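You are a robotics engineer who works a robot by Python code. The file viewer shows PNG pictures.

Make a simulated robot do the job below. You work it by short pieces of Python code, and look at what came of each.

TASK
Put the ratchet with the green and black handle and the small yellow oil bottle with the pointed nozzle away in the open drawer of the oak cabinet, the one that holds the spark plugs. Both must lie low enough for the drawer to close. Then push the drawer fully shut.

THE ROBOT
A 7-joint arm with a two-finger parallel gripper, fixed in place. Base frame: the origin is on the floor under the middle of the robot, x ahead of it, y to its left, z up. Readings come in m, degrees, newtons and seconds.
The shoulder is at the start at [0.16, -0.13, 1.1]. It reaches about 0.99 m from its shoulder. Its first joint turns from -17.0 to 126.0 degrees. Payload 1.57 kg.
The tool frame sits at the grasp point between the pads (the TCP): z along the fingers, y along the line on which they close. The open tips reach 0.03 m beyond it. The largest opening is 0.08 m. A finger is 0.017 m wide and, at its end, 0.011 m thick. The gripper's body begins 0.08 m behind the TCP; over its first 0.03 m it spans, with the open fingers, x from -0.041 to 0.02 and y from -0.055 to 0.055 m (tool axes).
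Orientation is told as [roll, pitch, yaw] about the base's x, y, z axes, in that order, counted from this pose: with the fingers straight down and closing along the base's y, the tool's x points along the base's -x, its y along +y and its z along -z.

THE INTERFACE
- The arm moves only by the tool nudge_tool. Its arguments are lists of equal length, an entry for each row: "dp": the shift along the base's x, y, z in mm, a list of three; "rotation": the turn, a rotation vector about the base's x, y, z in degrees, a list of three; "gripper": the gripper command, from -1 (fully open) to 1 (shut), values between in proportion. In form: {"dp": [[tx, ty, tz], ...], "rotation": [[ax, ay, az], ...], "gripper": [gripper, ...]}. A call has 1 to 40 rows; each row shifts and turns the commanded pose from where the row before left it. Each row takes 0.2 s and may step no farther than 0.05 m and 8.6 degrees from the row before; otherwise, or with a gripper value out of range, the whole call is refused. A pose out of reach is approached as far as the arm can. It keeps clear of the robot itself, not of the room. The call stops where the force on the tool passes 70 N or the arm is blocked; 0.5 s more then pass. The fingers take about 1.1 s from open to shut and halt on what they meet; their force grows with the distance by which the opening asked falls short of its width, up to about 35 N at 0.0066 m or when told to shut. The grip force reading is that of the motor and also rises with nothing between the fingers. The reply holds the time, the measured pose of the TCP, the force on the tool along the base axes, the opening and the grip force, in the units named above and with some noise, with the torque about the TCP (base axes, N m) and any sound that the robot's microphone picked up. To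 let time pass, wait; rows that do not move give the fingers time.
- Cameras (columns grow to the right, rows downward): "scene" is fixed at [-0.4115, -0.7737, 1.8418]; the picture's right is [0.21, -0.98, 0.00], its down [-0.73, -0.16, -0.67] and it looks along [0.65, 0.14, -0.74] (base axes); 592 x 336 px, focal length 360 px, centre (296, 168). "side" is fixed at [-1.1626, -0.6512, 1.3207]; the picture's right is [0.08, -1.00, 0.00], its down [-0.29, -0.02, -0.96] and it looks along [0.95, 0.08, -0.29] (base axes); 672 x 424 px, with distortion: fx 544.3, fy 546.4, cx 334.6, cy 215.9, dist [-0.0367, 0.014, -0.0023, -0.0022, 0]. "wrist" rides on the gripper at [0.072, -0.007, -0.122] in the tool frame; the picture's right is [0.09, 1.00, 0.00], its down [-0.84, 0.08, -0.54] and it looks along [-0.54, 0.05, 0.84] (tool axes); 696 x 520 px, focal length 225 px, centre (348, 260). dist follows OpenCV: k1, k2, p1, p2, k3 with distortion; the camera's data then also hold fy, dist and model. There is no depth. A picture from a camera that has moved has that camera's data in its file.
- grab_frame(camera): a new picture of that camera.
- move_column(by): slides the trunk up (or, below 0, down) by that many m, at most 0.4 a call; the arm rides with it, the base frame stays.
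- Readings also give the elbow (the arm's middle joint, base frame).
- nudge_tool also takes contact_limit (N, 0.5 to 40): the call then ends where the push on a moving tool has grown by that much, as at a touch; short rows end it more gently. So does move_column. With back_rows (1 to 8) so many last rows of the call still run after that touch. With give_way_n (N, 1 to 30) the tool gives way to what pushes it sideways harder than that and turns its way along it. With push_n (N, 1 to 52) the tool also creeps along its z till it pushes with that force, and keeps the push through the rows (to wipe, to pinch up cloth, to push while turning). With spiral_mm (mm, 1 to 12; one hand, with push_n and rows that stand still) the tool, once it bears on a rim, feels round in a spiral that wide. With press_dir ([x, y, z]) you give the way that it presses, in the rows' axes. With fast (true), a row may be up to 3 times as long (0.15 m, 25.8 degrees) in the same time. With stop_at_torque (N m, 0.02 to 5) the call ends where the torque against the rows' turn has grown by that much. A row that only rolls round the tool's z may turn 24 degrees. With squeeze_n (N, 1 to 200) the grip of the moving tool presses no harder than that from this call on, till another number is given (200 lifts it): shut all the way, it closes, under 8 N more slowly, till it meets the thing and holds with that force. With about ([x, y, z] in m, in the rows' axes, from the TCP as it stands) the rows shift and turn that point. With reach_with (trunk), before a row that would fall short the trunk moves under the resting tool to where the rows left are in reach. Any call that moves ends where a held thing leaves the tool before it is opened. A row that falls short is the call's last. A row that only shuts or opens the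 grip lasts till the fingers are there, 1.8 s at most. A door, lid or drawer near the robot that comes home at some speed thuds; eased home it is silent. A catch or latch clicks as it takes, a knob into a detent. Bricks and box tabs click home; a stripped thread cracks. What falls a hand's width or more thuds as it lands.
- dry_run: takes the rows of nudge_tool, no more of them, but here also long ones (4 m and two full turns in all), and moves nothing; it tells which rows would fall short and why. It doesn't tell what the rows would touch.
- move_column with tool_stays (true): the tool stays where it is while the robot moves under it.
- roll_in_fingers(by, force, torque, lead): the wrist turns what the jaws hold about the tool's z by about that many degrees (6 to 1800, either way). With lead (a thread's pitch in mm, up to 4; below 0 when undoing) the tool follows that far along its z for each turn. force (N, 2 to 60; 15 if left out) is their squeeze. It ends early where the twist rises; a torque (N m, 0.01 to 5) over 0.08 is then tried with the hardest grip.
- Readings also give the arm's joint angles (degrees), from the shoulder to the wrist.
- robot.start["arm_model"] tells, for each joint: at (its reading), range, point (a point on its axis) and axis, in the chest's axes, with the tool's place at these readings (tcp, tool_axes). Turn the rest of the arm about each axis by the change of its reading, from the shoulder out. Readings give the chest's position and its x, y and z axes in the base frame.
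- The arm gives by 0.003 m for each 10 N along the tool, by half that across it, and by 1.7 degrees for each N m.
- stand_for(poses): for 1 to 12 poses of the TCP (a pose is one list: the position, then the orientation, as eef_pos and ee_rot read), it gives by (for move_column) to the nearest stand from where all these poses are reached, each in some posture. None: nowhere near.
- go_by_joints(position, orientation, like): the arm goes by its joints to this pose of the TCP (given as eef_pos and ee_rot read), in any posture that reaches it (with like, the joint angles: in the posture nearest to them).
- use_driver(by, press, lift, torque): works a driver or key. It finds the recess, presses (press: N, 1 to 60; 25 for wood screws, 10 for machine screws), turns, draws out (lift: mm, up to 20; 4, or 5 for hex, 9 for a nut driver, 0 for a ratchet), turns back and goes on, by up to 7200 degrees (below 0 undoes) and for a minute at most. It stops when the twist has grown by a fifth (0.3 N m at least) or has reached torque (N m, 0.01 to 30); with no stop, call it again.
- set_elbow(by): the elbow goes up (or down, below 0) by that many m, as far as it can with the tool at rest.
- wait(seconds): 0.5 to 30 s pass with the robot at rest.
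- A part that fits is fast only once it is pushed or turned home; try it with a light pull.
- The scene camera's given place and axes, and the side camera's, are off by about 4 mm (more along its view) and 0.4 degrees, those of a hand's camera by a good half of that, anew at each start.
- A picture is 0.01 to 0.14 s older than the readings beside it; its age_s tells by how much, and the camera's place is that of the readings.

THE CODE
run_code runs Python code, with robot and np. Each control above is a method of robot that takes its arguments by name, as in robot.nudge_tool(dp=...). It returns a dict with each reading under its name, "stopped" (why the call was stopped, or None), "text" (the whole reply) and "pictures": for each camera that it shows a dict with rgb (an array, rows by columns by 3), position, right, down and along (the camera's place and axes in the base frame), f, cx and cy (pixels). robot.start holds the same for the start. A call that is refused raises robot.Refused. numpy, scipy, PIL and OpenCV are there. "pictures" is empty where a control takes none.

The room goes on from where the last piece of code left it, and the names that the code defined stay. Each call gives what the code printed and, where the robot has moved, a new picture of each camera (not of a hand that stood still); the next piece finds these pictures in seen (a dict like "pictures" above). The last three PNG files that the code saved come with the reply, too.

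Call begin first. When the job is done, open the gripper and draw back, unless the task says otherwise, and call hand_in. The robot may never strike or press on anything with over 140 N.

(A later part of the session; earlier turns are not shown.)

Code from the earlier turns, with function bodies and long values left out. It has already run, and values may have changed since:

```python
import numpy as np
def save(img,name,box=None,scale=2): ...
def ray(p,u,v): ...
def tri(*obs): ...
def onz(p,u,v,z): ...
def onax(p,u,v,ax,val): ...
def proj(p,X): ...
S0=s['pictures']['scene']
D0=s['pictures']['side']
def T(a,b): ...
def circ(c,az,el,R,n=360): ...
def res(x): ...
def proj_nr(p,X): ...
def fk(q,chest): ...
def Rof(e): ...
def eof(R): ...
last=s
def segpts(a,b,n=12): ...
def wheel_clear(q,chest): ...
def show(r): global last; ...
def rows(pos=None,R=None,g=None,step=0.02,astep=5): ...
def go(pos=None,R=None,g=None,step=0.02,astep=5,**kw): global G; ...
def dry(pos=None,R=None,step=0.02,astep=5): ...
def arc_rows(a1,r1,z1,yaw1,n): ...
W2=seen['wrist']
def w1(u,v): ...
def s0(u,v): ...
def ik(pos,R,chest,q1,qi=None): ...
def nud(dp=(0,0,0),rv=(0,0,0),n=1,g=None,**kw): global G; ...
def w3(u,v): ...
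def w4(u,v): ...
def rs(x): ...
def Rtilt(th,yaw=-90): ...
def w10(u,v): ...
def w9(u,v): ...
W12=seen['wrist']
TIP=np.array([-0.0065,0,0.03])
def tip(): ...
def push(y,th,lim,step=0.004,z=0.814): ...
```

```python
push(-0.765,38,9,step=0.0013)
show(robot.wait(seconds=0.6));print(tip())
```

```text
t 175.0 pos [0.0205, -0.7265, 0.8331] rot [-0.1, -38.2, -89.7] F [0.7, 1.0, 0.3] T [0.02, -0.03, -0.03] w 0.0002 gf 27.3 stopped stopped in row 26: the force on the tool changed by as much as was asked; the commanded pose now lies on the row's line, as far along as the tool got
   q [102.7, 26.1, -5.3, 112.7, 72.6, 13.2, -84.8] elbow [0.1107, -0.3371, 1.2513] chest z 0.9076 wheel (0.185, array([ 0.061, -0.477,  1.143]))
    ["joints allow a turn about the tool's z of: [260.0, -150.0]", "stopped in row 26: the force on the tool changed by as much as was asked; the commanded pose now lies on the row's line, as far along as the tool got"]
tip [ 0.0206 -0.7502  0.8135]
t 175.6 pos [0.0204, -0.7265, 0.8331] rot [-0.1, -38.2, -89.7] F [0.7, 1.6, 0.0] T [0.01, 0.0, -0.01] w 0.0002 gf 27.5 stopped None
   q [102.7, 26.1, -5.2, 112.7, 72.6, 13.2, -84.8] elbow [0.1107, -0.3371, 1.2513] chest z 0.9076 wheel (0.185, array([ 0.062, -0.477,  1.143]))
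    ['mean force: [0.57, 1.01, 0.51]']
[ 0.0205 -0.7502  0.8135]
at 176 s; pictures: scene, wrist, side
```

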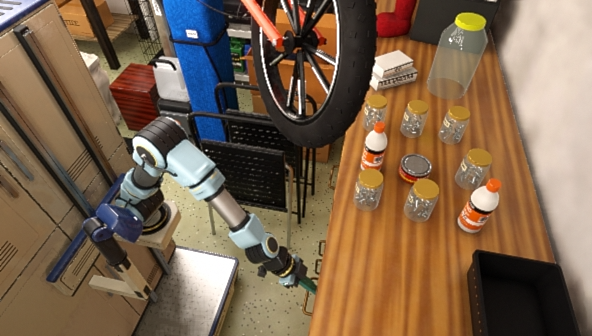

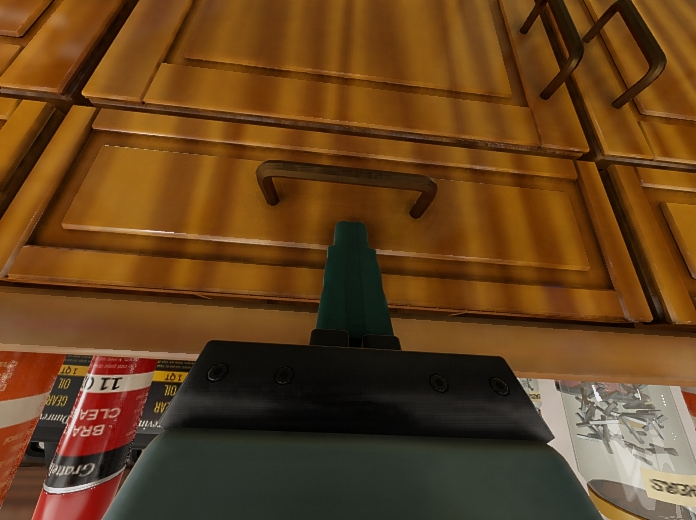

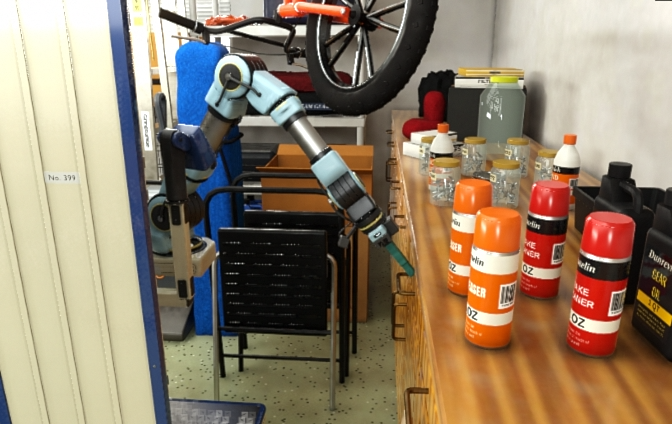

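```python
nud((0,-10,0),n=14,contact_limit=13);print(tip())
p=np.array(last['eef_pos'])
go(p+[0,0.03,0.025],Rtilt(36),step=0.005)
go([0.02,-0.60,0.90],Rtilt(25),step=0.012,astep=2)
nud(g=-1,n=5,squeeze_n=200)
show(robot.wait(seconds=1.5));
```

```text
t 177.8 pos [0.0204, -0.7266, 0.8329] rot [0.1, -38.2, -89.8] F [0.0, 2.0, -0.5] T [0.11, -0.01, -0.02] w 0.0002 gf 27.4 stopped stopped in row 8: the force on the tool changed by as much as was asked; the commanded pose now lies on the row's line, as far along as the tool got
   q [102.6, 26.1, -5.4, 112.7, 72.2, 13.4, -84.3] elbow [0.1067, -0.3385, 1.2541] chest z 0.9076 wheel (0.185, array([ 0.061, -0.477,  1.143]))
    ["joints allow a turn about the tool's z of: [260.0, -150.0]", "stopped in row 8: the force on the tool changed by as much as was asked; the commanded pose now lies on the row's line, as far along as the tool got"]
[ 0.0205 -0.7503  0.8133]
t 179.6 pos [0.0208, -0.6951, 0.8589] rot [-0.3, -36.3, -90.1] F [0.1, 0.2, -0.1] T [0.02, 0.01, -0.01] w 0.0002 gf 27.7 stopped None
   q [96.8, 21.1, -13.1, 115.7, 61.5, 16.6, -73.2] elbow [0.1281, -0.3095, 1.2734] chest z 0.9076 wheel (0.187, array([ 0.06 , -0.478,  1.135]))
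    ["joints allow a turn about the tool's z of: [260.0, -140.0]"]
t 181.8 pos [0.02, -0.5996, 0.8991] rot [0.1, -25.1, -90.1] F [-0.1, -1.0, -0.1] T [0.01, 0.01, 0.02] w 0.0002 gf 27.2 stopped None
   q [82.1, 9.9, -31.3, 121.0, 29.4, 30.1, -44.8] elbow [0.1528, -0.2331, 1.2998] chest z 0.9076 wheel (0.209, array([ 0.044, -0.458,  1.145]))
    ["joints allow a turn about the tool's z of: [250.0, -140.0]"]
t 184.0 pos [0.0191, -0.6, 0.8996] rot [0.1, -24.9, -90.1] F [-0.3, 0.0, 0.1] T [0.02, -0.03, 0.01] w 0.0801 gf 0.0 stopped None
   q [82.2, 10.1, -31.3, 120.8, 29.5, 30.2, -44.8] elbow [0.1562, -0.2336, 1.3009] chest z 0.9076 wheel (0.209, array([ 0.043, -0.459,  1.145]))
    ['mean force: [-0.04, -0.28, 0.28]', "joints allow a turn about the tool's z of: [250.0, -140.0]"]
t 185.5 pos [0.0191, -0.6, 0.8996] rot [0.1, -24.9, -90.1] F [-0.1, 0.1, 0.0] T [0.06, 0.02, -0.02] w 0.0801 gf 0.0 stopped None
   q [82.2, 10.1, -31.3, 120.8, 29.5, 30.2, -44.8] elbow [0.1562, -0.2336, 1.3009] chest z 0.9076 wheel (0.209, array([ 0.043, -0.459,  1.145]))
    ['mean force: [0.07, -0.08, 0.11]']
at 186 s; pictures: scene, wrist, side
```

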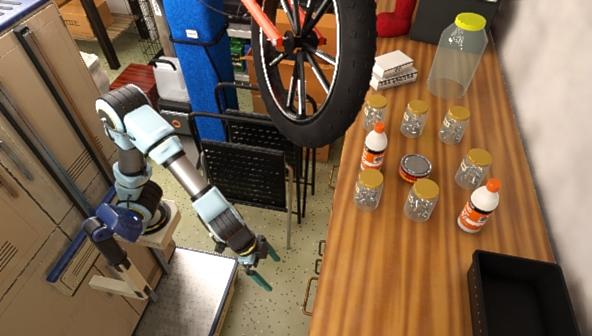

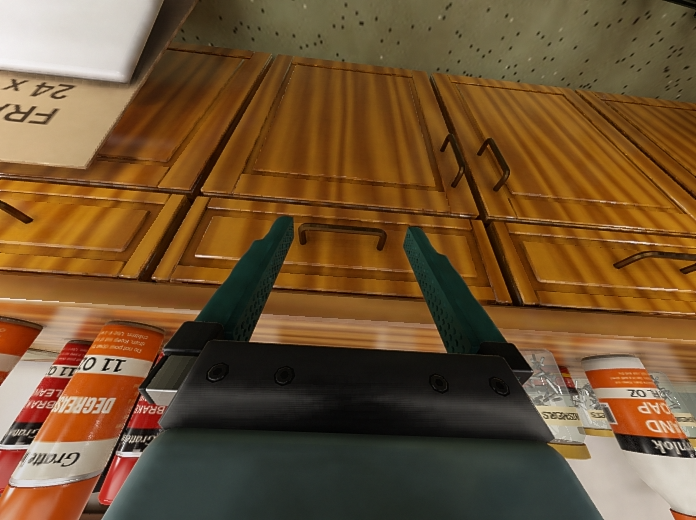

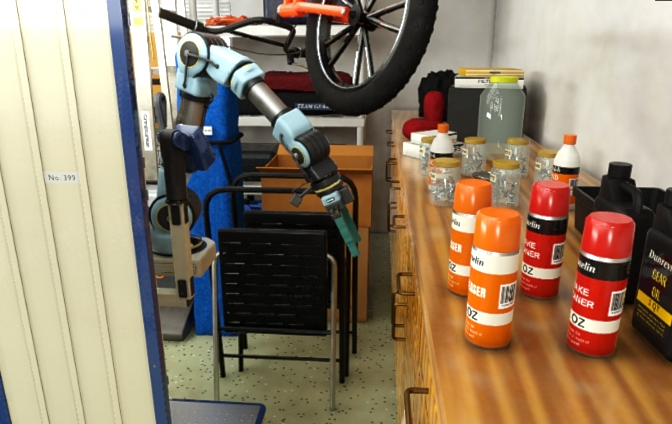

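```python
Wf=seen['wrist']
print('handle feet at z .79',onz(Wf,303,243,0.79),onz(Wf,380,249,0.79),'neighbour',onz(Wf,617,266,0.79),onz(Wf,30,222,0.79))
for nm,a,b in (('a.png',S0,seen['scene']),('b.png',D0,seen['side'])):
    d=np.abs(a['rgb'].astype(int)-b['rgb'].astype(int)).clip(0,85)*3
    save(d.astype(np.uint8),nm,None,2)
```

```text
handle feet at z .79 [-0.0367 -0.7462  0.79  ] [ 0.074  -0.7463  0.79  ] neighbour [ 0.4353 -0.7427  0.79  ] [-0.4016 -0.7466  0.79  ]
at 186 s; pictures: a.png, b.png
```

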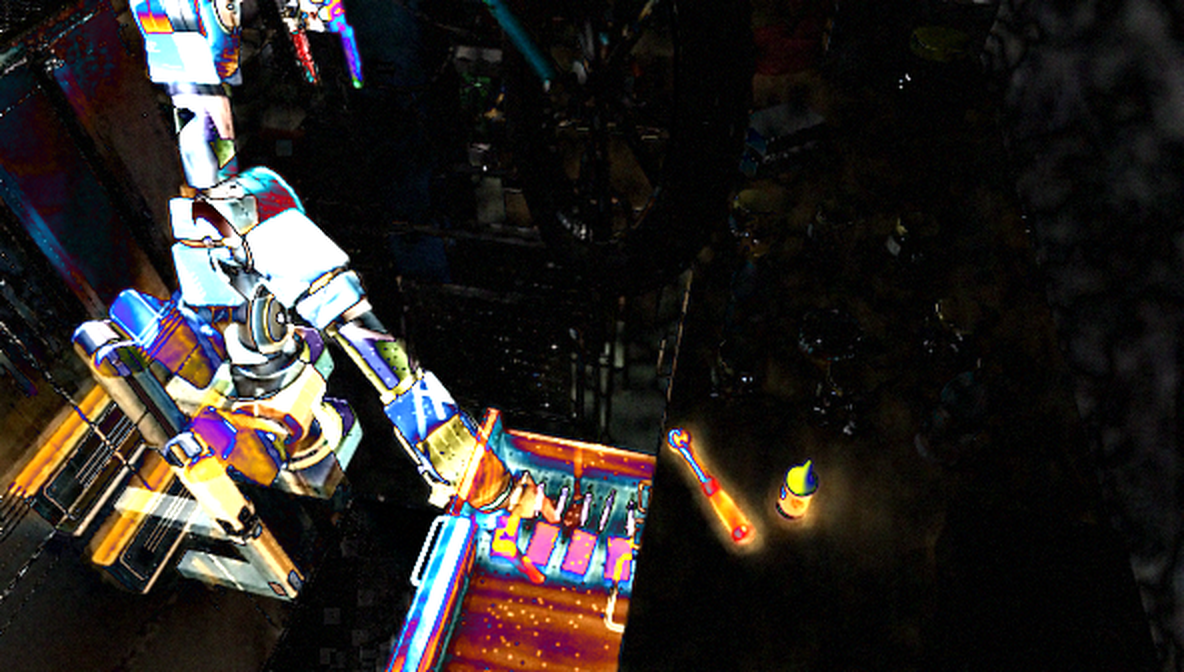

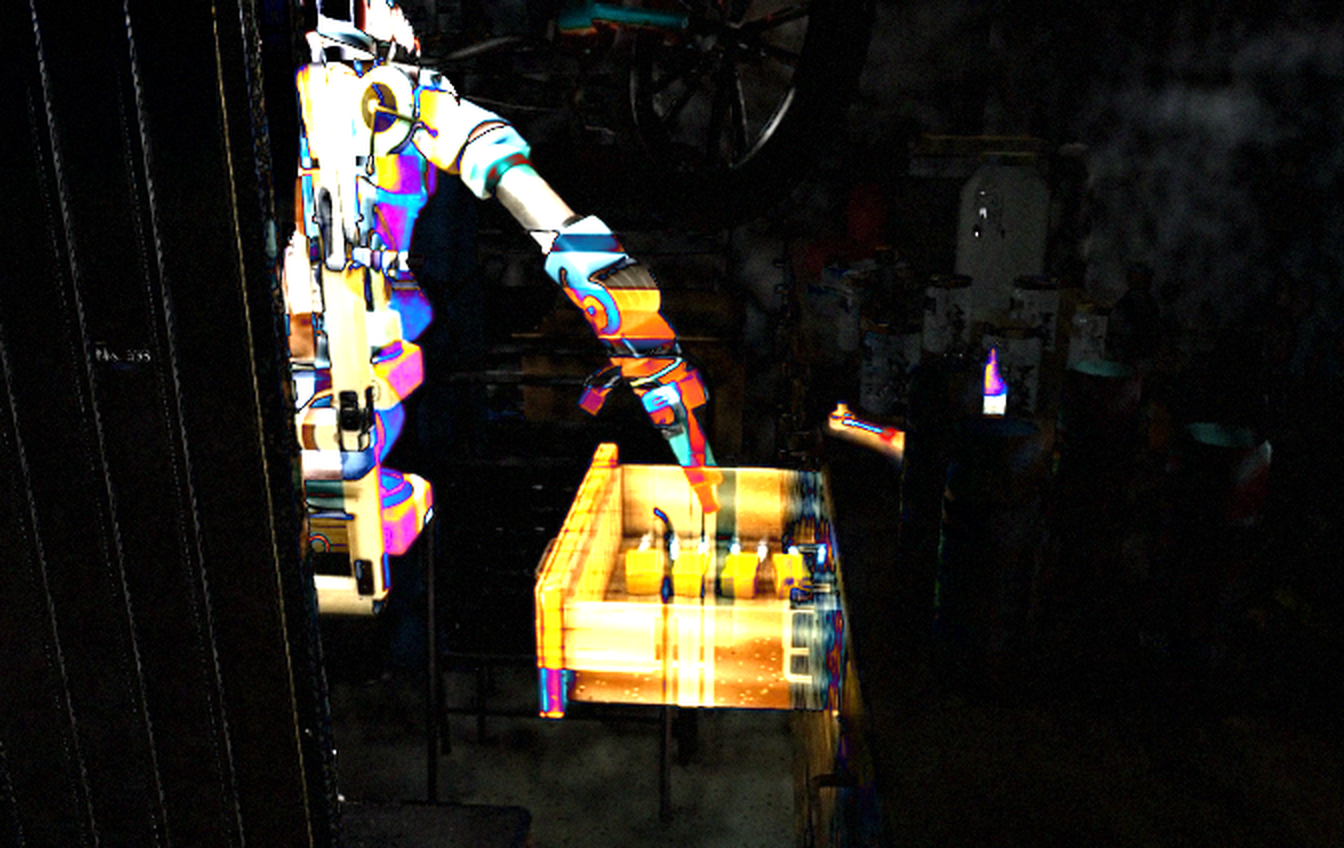

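Request:
hand_in()

```text
Handed in.
```

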